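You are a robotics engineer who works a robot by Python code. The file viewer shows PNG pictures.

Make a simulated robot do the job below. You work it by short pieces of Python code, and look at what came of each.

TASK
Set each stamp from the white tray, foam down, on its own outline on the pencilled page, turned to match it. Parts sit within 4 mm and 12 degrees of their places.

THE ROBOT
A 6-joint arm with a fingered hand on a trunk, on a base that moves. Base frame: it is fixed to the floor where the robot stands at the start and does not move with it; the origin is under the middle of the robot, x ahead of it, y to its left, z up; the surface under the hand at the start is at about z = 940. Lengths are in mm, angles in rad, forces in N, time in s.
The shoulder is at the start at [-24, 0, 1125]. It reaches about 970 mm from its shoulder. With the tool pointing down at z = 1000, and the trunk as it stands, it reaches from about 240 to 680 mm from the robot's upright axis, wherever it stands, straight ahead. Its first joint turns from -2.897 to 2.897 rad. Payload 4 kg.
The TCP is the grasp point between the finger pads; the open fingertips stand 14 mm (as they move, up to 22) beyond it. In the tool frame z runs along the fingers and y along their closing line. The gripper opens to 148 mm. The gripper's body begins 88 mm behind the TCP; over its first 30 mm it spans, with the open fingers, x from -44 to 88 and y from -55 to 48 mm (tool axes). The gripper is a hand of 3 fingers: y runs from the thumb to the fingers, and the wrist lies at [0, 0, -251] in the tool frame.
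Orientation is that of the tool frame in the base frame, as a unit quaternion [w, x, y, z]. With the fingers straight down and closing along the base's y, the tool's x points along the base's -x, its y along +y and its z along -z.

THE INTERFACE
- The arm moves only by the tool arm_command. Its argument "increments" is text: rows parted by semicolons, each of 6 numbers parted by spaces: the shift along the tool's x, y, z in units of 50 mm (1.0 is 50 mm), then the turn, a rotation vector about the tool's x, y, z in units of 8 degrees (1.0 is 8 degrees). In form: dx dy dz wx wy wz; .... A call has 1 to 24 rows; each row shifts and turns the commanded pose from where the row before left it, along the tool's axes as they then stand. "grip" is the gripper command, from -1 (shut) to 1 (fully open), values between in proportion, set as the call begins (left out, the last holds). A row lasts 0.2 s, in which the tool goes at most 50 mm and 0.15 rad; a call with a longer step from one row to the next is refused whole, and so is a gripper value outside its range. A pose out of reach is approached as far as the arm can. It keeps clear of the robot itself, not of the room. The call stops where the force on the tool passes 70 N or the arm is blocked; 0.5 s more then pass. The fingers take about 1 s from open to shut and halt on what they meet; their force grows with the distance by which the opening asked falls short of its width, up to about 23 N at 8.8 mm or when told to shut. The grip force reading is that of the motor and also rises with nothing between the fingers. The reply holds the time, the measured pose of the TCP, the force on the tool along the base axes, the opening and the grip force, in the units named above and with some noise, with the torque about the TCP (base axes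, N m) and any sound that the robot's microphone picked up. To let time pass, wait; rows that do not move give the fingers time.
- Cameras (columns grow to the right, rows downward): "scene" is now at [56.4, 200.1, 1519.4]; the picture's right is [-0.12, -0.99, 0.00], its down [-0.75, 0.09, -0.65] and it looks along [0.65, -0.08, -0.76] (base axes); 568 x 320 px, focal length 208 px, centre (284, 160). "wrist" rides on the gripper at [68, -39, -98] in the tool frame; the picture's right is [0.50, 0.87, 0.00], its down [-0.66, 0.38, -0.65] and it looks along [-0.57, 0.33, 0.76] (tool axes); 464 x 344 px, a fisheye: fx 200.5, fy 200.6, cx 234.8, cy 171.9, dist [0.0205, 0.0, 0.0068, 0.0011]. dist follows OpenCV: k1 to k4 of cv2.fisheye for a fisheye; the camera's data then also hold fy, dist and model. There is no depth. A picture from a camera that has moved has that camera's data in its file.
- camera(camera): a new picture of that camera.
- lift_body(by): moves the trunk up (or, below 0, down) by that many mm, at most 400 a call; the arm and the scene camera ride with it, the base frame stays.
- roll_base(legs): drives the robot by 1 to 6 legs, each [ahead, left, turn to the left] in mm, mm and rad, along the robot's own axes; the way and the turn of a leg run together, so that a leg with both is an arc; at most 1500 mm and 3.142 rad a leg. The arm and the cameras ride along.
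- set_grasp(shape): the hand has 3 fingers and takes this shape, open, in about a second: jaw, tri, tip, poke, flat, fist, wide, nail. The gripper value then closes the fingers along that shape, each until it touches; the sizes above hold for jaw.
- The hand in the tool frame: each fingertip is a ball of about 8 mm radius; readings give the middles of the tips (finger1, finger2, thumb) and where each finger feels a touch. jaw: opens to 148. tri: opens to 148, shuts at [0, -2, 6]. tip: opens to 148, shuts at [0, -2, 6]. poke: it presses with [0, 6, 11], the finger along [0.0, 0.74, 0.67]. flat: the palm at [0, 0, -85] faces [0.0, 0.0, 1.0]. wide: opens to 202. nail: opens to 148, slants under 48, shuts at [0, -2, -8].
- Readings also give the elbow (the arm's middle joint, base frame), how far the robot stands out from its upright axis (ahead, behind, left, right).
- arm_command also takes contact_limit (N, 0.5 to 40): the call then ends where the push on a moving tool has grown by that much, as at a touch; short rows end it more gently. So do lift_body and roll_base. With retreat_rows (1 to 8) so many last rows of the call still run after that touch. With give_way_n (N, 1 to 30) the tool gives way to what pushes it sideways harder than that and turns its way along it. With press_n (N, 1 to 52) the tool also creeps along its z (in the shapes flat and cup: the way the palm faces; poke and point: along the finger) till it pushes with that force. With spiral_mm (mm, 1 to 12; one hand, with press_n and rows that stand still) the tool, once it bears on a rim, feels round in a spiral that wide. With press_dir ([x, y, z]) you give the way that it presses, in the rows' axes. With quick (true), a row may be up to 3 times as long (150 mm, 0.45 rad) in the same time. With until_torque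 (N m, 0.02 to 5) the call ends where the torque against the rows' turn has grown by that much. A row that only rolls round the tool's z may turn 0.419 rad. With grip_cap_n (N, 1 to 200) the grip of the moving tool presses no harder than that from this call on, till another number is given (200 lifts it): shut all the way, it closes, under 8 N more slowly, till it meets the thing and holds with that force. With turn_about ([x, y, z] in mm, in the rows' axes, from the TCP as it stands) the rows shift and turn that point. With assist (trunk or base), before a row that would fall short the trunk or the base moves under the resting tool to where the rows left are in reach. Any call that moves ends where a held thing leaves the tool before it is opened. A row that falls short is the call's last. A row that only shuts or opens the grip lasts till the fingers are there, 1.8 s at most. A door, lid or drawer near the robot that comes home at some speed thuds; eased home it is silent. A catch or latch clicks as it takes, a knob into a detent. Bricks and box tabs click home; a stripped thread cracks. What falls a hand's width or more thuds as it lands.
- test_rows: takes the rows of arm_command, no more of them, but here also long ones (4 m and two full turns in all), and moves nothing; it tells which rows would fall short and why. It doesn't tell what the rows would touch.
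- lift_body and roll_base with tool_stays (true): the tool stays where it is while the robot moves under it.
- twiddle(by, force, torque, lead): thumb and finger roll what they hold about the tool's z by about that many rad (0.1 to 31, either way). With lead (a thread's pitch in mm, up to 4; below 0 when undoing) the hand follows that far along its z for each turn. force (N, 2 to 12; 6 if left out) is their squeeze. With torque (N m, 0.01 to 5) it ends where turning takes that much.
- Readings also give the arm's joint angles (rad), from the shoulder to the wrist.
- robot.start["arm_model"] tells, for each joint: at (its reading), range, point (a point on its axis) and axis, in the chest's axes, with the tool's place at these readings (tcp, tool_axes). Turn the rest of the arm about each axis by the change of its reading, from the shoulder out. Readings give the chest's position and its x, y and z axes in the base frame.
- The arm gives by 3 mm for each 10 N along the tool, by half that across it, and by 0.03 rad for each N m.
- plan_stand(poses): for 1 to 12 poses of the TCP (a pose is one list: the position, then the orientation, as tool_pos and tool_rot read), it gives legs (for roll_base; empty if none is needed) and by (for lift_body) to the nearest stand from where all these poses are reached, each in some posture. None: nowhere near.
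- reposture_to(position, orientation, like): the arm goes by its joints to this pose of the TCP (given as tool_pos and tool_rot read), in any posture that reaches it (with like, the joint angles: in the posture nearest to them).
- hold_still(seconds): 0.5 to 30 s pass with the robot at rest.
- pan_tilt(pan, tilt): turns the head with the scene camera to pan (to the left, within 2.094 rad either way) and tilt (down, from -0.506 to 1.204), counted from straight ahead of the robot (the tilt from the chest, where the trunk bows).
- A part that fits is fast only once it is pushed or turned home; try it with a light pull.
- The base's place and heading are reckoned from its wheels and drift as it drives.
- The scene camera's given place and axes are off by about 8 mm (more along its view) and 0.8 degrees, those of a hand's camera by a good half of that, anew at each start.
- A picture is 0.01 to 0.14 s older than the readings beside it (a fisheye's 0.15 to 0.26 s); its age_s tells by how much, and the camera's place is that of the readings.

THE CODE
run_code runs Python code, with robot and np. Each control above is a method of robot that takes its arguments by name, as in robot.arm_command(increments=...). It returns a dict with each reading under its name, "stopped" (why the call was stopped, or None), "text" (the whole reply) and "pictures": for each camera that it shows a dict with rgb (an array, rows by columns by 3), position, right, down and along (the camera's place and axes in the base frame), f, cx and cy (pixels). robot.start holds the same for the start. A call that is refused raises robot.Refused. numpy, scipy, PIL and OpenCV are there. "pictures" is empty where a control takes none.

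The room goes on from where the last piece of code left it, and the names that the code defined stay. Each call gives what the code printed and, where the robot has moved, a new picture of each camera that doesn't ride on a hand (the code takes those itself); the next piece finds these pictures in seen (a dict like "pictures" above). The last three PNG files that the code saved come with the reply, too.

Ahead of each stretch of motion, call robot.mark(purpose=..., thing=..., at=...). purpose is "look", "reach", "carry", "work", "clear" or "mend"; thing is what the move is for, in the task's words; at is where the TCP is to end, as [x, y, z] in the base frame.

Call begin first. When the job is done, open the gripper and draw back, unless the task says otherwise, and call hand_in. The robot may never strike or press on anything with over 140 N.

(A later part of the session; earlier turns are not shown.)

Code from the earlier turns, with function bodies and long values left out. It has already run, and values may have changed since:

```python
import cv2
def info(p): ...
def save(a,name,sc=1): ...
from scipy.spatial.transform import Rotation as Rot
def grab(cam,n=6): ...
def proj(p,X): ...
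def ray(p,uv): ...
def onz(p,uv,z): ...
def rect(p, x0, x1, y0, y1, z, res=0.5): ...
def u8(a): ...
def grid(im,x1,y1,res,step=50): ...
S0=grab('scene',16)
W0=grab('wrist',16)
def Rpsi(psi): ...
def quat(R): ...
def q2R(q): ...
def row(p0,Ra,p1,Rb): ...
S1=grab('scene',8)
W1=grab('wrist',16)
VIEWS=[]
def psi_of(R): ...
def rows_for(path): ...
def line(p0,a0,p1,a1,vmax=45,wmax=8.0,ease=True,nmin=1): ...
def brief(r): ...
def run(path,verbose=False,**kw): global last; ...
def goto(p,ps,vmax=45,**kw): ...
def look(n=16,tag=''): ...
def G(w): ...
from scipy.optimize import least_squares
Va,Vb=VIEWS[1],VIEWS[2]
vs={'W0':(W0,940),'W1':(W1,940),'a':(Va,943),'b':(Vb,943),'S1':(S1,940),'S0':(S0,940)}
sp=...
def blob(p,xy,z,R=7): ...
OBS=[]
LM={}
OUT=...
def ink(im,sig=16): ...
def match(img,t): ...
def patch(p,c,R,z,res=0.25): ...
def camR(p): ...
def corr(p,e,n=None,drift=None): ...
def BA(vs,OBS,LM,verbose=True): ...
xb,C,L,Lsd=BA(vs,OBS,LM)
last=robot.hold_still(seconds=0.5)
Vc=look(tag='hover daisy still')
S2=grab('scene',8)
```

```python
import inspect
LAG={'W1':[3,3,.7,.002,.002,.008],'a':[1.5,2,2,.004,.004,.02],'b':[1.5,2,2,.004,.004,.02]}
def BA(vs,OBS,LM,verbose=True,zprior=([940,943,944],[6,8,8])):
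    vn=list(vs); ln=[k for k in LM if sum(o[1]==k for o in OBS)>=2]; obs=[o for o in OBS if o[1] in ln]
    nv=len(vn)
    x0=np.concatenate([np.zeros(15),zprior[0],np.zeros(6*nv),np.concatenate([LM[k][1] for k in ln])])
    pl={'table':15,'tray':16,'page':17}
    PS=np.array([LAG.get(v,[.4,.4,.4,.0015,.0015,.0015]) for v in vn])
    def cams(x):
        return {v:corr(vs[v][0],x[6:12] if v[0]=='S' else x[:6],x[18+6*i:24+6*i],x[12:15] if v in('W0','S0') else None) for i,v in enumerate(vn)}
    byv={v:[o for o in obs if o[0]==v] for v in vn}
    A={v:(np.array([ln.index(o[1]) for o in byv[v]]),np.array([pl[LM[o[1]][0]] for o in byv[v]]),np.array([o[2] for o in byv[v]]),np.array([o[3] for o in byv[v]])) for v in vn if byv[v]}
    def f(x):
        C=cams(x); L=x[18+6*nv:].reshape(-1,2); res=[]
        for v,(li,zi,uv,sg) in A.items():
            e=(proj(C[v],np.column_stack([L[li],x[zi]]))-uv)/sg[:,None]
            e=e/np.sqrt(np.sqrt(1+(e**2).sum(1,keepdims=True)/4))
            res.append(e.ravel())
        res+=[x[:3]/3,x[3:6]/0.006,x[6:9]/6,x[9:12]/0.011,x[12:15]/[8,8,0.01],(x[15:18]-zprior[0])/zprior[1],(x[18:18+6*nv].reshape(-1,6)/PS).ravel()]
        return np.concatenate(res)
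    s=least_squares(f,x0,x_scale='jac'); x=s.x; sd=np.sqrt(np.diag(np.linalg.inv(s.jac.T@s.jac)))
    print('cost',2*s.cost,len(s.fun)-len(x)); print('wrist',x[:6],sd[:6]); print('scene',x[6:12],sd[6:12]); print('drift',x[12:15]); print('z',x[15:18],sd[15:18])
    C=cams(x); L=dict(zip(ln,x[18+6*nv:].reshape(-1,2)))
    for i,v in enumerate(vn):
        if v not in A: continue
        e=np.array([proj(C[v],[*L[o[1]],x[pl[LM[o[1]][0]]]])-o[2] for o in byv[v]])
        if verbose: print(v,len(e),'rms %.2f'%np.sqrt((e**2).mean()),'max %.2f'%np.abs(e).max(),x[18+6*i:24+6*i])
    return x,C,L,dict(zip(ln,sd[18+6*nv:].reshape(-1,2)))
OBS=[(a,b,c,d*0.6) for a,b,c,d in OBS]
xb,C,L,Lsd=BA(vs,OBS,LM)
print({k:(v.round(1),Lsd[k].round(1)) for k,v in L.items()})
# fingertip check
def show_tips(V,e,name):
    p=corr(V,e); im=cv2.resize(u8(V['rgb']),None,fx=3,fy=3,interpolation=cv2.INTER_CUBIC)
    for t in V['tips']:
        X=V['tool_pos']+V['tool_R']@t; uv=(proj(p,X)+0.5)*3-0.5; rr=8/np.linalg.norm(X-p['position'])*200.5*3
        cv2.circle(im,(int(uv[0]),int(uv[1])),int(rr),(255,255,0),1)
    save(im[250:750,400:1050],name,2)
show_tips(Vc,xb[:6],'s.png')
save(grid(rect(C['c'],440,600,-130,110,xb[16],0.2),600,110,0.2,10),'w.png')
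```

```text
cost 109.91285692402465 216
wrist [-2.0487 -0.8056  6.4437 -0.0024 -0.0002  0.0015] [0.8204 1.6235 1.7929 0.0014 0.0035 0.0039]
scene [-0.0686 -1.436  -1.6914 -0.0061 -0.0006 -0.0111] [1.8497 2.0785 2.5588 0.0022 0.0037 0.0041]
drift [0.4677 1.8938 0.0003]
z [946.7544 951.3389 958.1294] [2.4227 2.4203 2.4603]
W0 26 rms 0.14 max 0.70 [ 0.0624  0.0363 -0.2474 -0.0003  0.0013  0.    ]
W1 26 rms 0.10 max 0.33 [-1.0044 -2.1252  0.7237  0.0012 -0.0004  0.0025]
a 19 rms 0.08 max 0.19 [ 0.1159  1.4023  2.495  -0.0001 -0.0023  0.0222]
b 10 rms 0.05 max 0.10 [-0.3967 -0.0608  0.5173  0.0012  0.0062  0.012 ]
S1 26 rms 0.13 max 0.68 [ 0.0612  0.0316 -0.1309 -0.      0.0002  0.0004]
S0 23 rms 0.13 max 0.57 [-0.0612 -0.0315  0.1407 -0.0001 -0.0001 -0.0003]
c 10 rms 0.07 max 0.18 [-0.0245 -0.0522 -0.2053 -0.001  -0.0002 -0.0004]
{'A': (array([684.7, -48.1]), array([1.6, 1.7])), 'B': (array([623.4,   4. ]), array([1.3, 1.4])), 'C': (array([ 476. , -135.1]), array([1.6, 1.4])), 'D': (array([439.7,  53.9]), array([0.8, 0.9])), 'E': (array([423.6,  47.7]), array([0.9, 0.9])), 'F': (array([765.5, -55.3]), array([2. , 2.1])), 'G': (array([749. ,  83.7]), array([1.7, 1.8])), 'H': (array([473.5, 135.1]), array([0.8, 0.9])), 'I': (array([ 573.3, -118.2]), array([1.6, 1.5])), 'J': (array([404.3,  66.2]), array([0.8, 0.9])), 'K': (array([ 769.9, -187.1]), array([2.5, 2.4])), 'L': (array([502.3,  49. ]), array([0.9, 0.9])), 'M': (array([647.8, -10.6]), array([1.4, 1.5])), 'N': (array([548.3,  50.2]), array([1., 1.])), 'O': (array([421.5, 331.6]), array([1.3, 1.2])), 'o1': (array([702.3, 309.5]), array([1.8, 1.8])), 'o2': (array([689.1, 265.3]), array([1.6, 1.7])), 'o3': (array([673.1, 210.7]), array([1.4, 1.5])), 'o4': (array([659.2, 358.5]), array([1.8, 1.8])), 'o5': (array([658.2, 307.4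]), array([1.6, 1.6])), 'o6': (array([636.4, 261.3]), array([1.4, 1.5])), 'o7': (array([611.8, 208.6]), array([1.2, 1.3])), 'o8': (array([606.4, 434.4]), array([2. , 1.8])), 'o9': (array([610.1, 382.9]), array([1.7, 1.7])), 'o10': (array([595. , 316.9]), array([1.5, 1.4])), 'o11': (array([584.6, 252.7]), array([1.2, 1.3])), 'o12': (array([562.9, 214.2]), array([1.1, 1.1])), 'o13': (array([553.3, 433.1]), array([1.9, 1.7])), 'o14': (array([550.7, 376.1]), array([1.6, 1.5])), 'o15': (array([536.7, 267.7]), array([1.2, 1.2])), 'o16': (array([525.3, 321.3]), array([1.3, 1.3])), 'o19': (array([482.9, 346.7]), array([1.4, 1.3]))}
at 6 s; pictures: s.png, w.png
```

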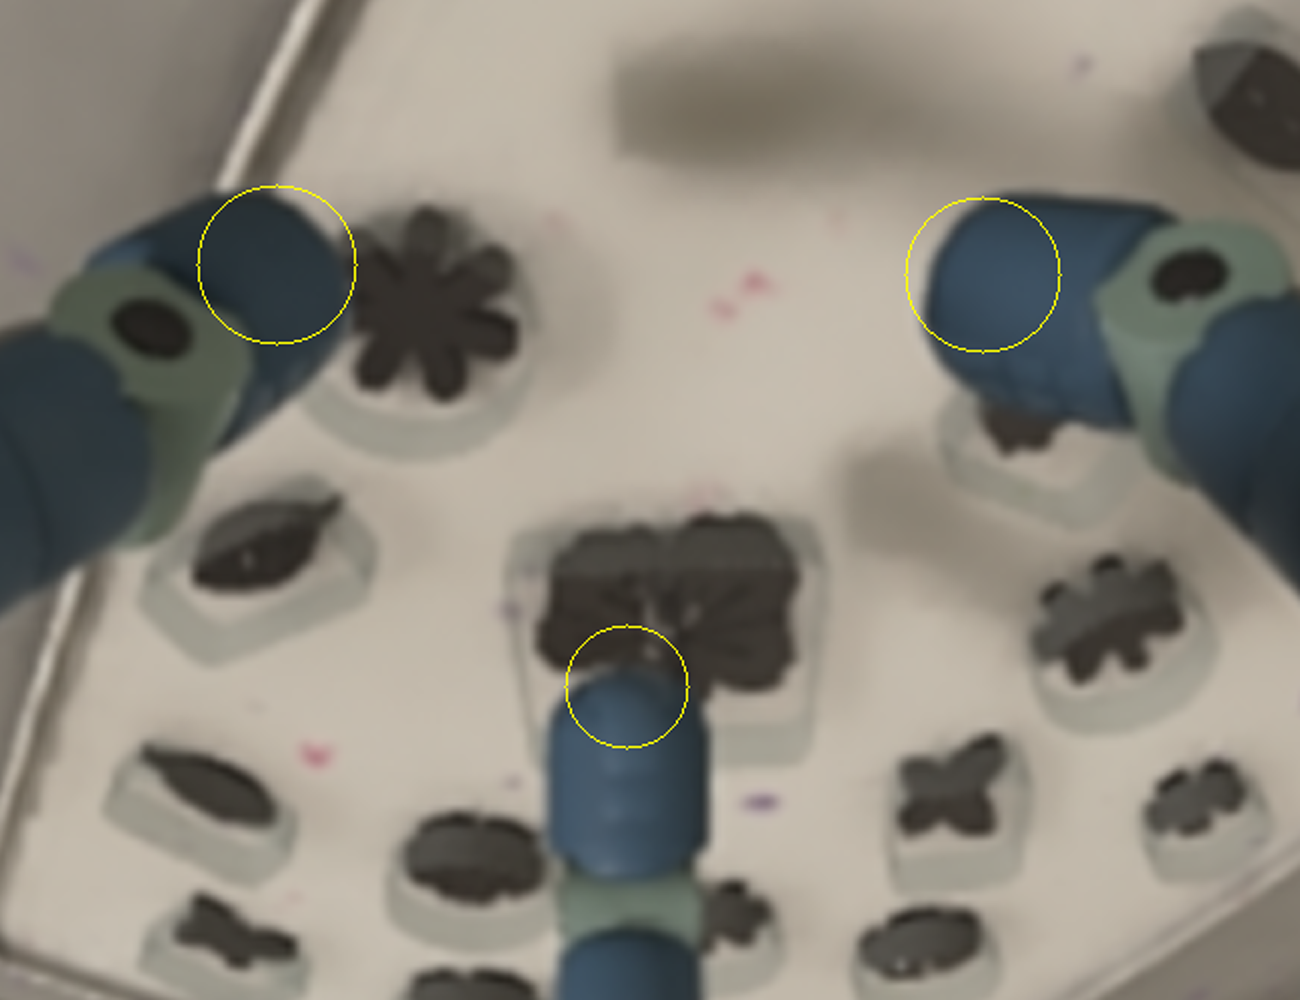

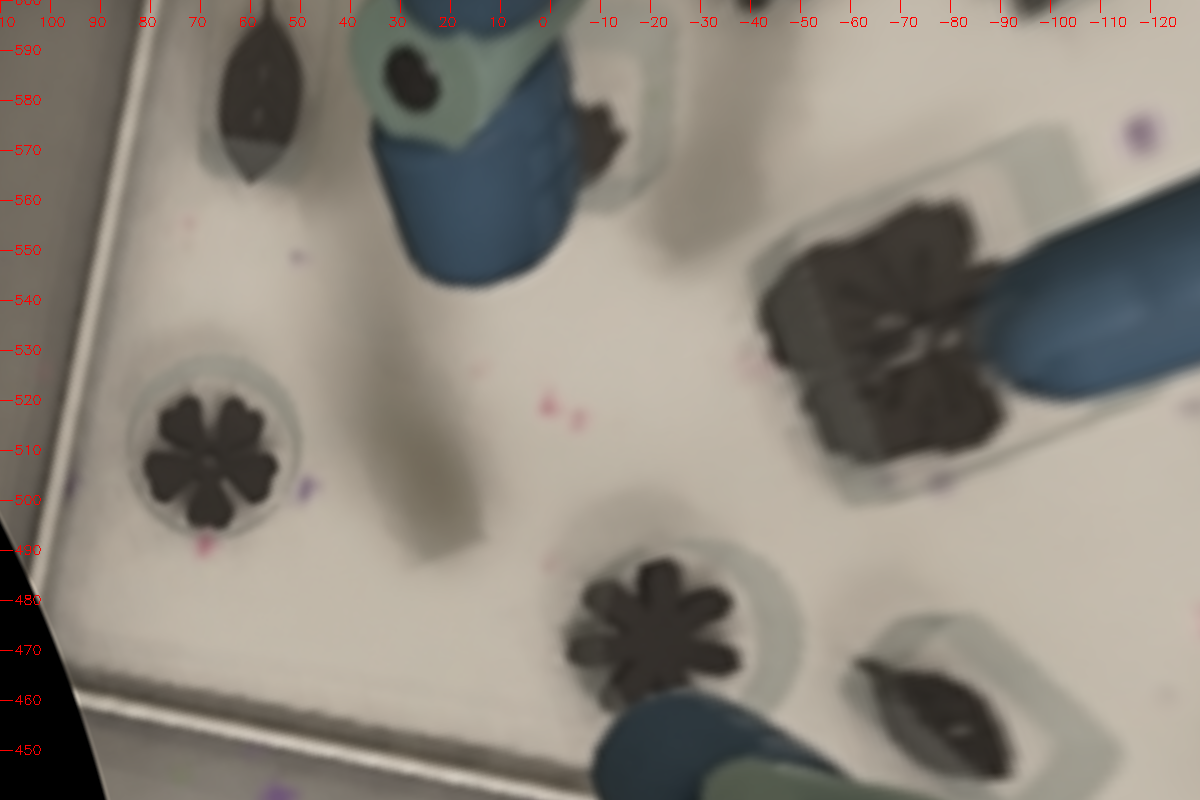

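```python
S3=grab('scene',8); Vd=grab('wrist',8)
print(np.abs(Vd['rgb']-Vc['rgb']).mean(),Vd['position'])
save(grid(rect(corr(S3,xb[6:12]),380,820,-340,500,xb[16],0.5),820,500,0.5),'s.png')
save(u8(Vd['rgb']),'w.png',3)
```

```text
1.2449881 [ 468.9   80.5 1115.6]
at 6 s; pictures: s.png, w.png
```

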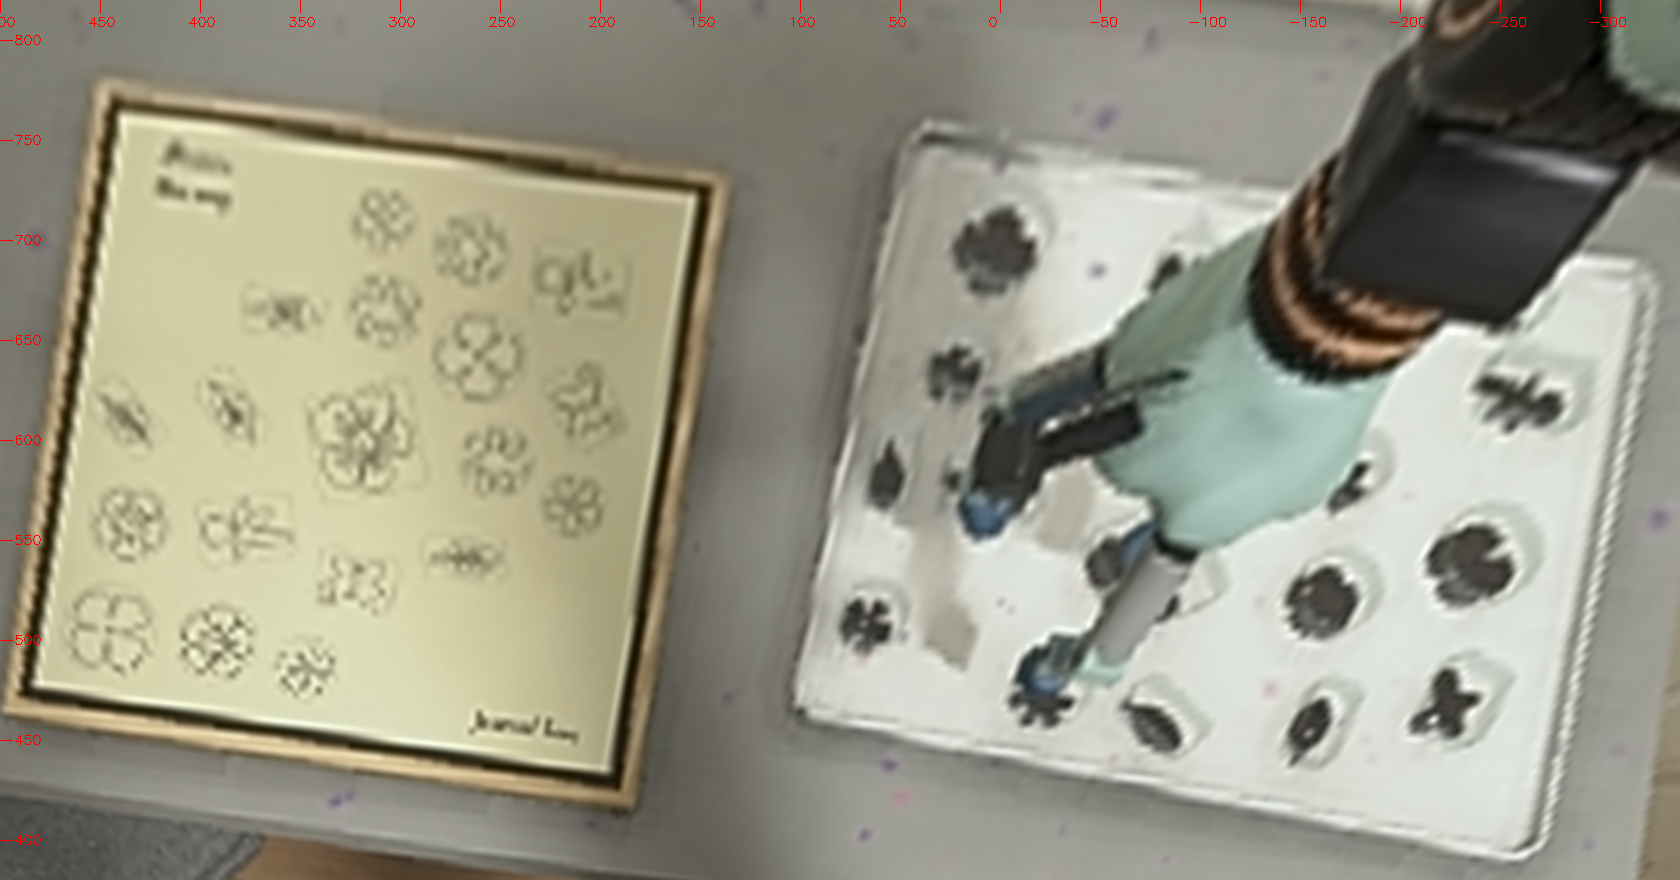

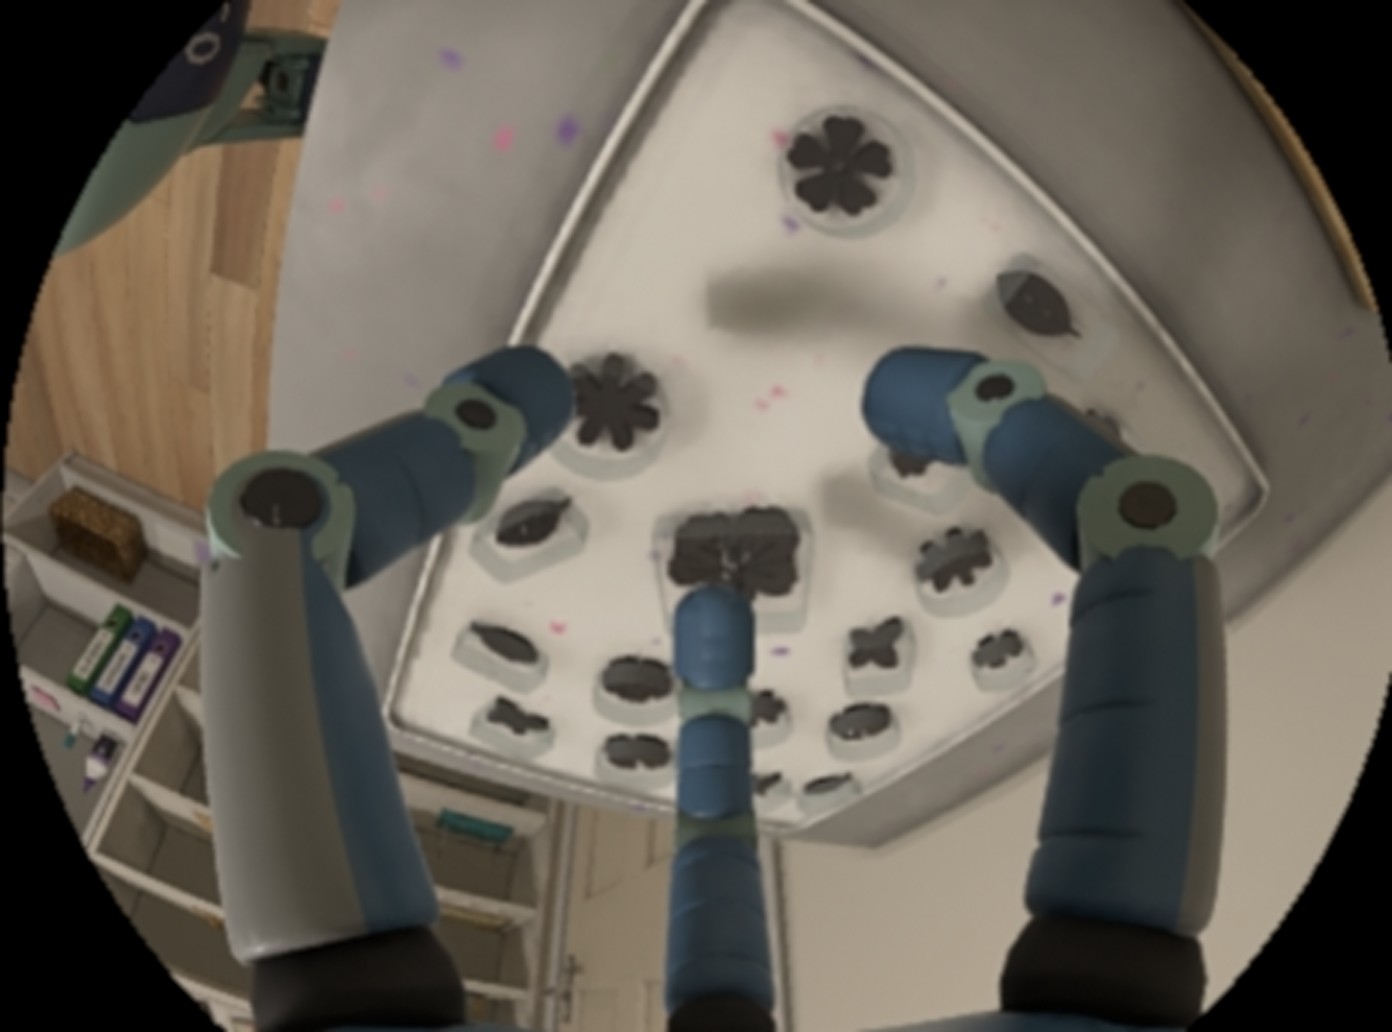

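```python
ZT,ZP=xb[16],xb[17]
def norm_ink(im,lo=0.72):
    g=im[...,:2].mean(2)+1; bg=cv2.GaussianBlur(cv2.medianBlur(u8(g),61).astype(np.float32),(0,0),6)+0.5
    n=np.clip((g/bg-lo)/(1.04-lo),0,1)*255; return np.dstack([n]*3)
save(grid(norm_ink(rect(C['a'],450,730,170,480,ZP,0.25)),730,480,0.25,10),'s.png')
save(grid(rect(C['S1'],400,760,-330,110,ZT+2,0.3),760,110,0.3,20),'w.png')
save(grid(rect(C['a'],400,760,-330,110,ZT+2,0.3),760,110,0.3,20),'x.png')
```

```text
at 6 s; pictures: s.png, w.png, x.png
```

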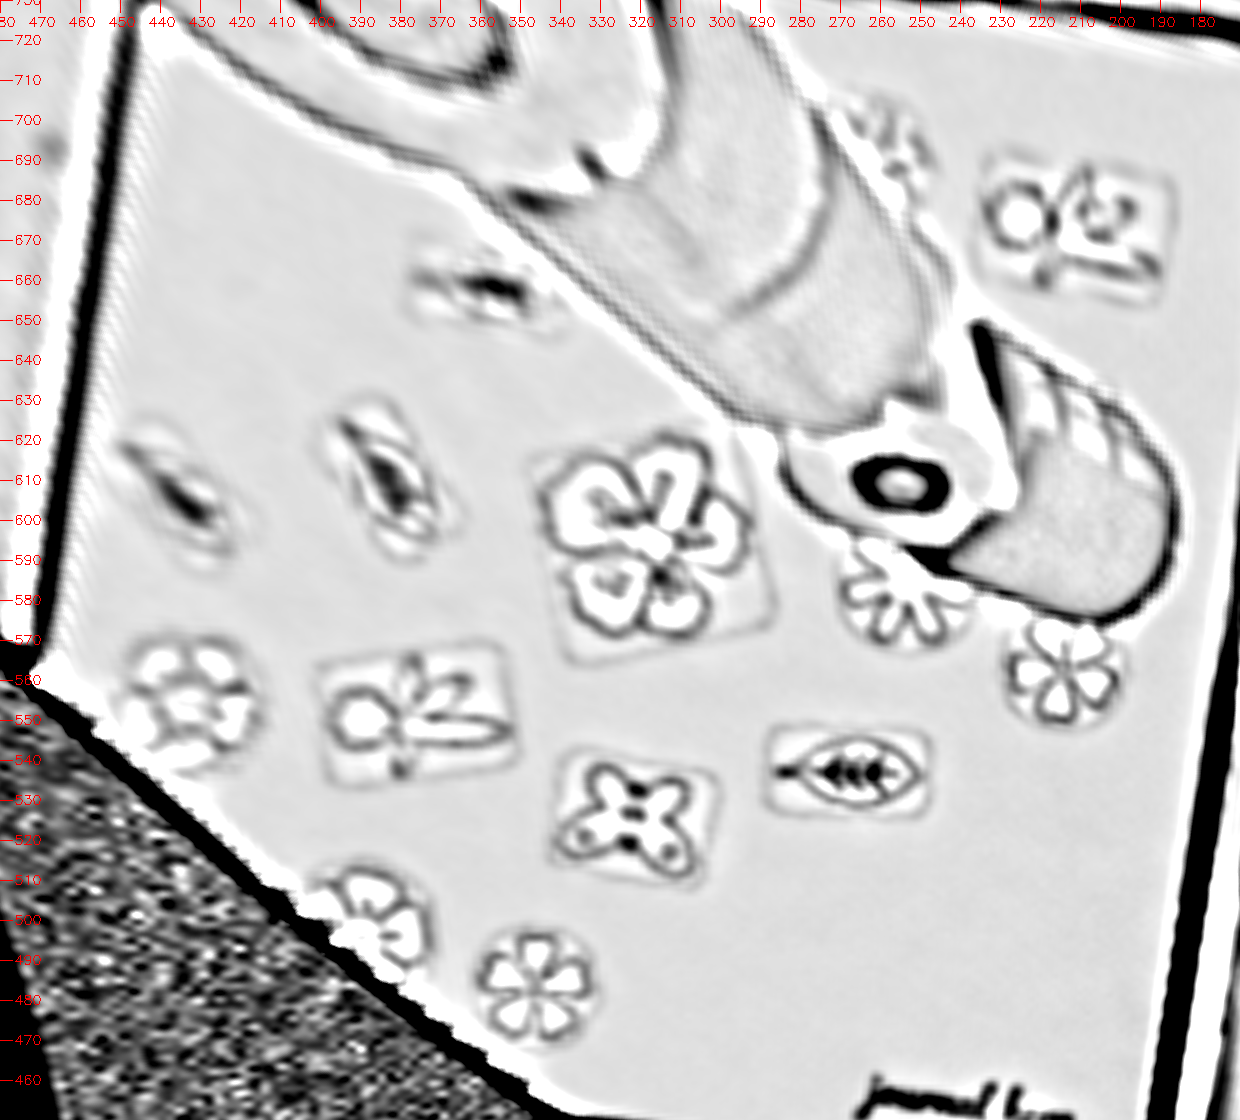

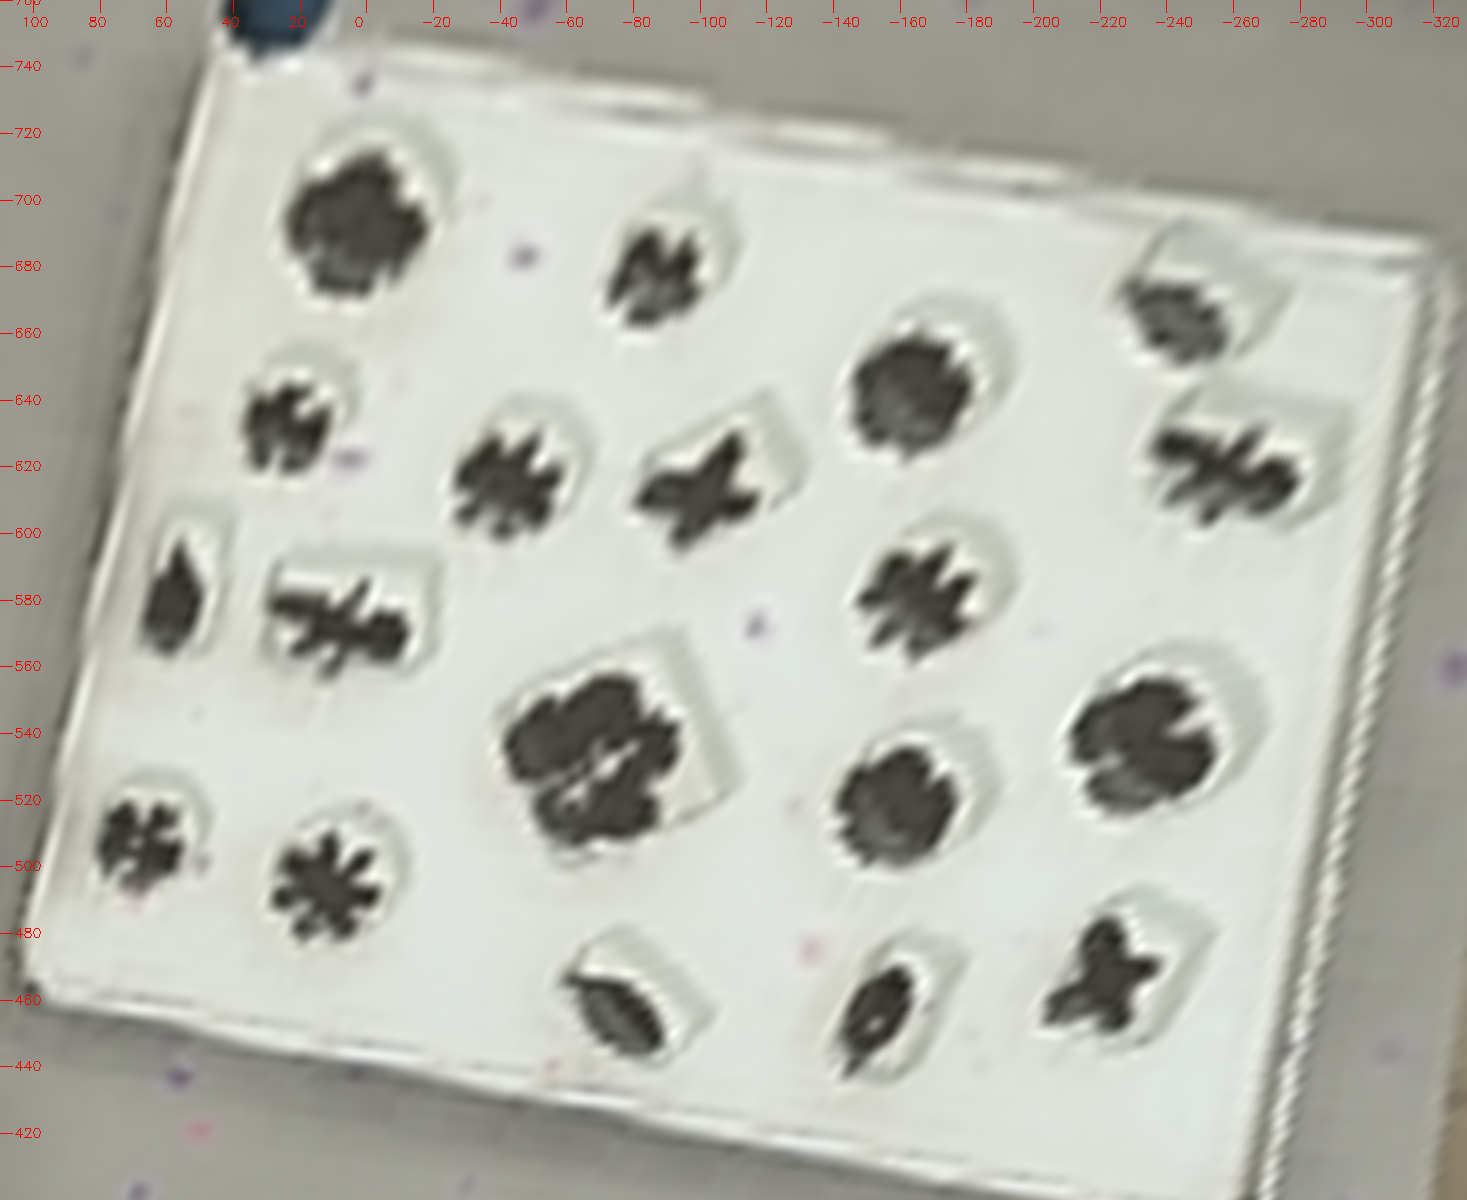

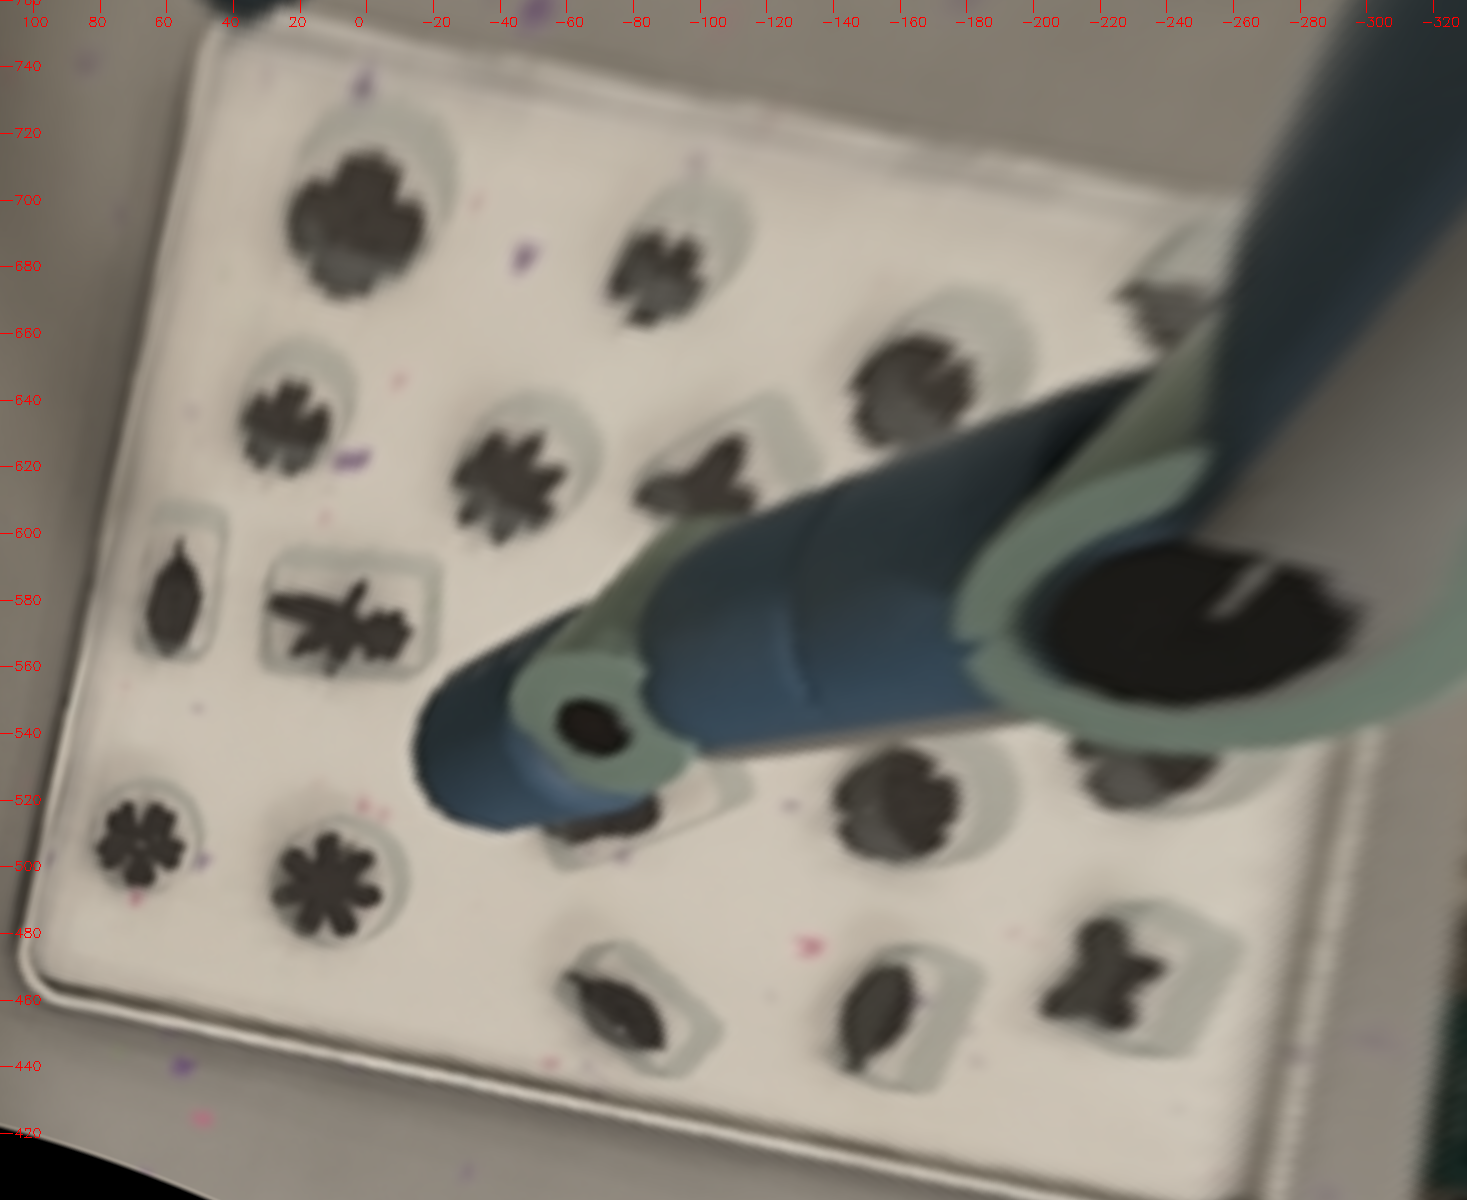

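```python
def local(p,pose,z,R=32,res=0.2):
    # picture with local +u up, +v left
    n=int(round(2*R/res)); g=(n-1)/2*res-res*np.arange(n); U,Vv=np.meshgrid(g,g,indexing='ij')
    a=np.radians(pose[2]); X=pose[0]+U*np.cos(a)-Vv*np.sin(a); Y=pose[1]+U*np.sin(a)+Vv*np.cos(a)
    uv=proj(p,np.stack([X,Y,np.full_like(X,z)],-1)).astype(np.float32)
    return cv2.remap(p['rgb'].astype(np.float32),uv[...,0],uv[...,1],cv2.INTER_CUBIC)
def lgrid(im,res,lab=''):
    im=u8(im).copy(); n=im.shape[0]; c=(n-1)/2
    for u in range(-30,31,5):
        for v in range(-30,31,5):
            cv2.circle(im,(int(round(c-v/res)),int(round(c-u/res))),2 if u==v==0 else 1,(255,0,0) if u%10==0 and v%10==0 else (0,160,255),-1)
    cv2.putText(im,lab,(4,16),0,0.55,(200,0,200),2); return im
def tile(ims,nc):
    while len(ims)%nc: ims.append(np.zeros_like(ims[0]))
    return np.vstack([np.hstack(ims[i:i+nc]) for i in range(0,len(ims),nc)])
res=0.16
A=[('a',(536.7,267.7,89)),('a',(550.7,376.1,97)),('a',(525.3,321.3,170)),('a',(594,316.9,12)),('W1',(636.4,261.3,0)),('W1',(584.6,252.7,0)),('a',(482.9,346.7,0)),('W1',(496,390,0))]
save(tile([lgrid(norm_ink(local(C[v],p,ZP,32,res)),res) for v,p in A],4),'s.png')
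B=[('c',(582,57,-5)),('a',(572,8,-95)),('a',(467,-220,65)),('c',(532,-68,20)),('W0',(536,-233,0)),('b',(494,12,0)),('c',(507,68,0)),('W0',(518,-159,0))]
save(tile([lgrid(local(C[v],p,ZT+1.5,32,res)*1.2,res) for v,p in B],4),'w.png')
```

```text
at 6 s; pictures: s.png, w.png
```

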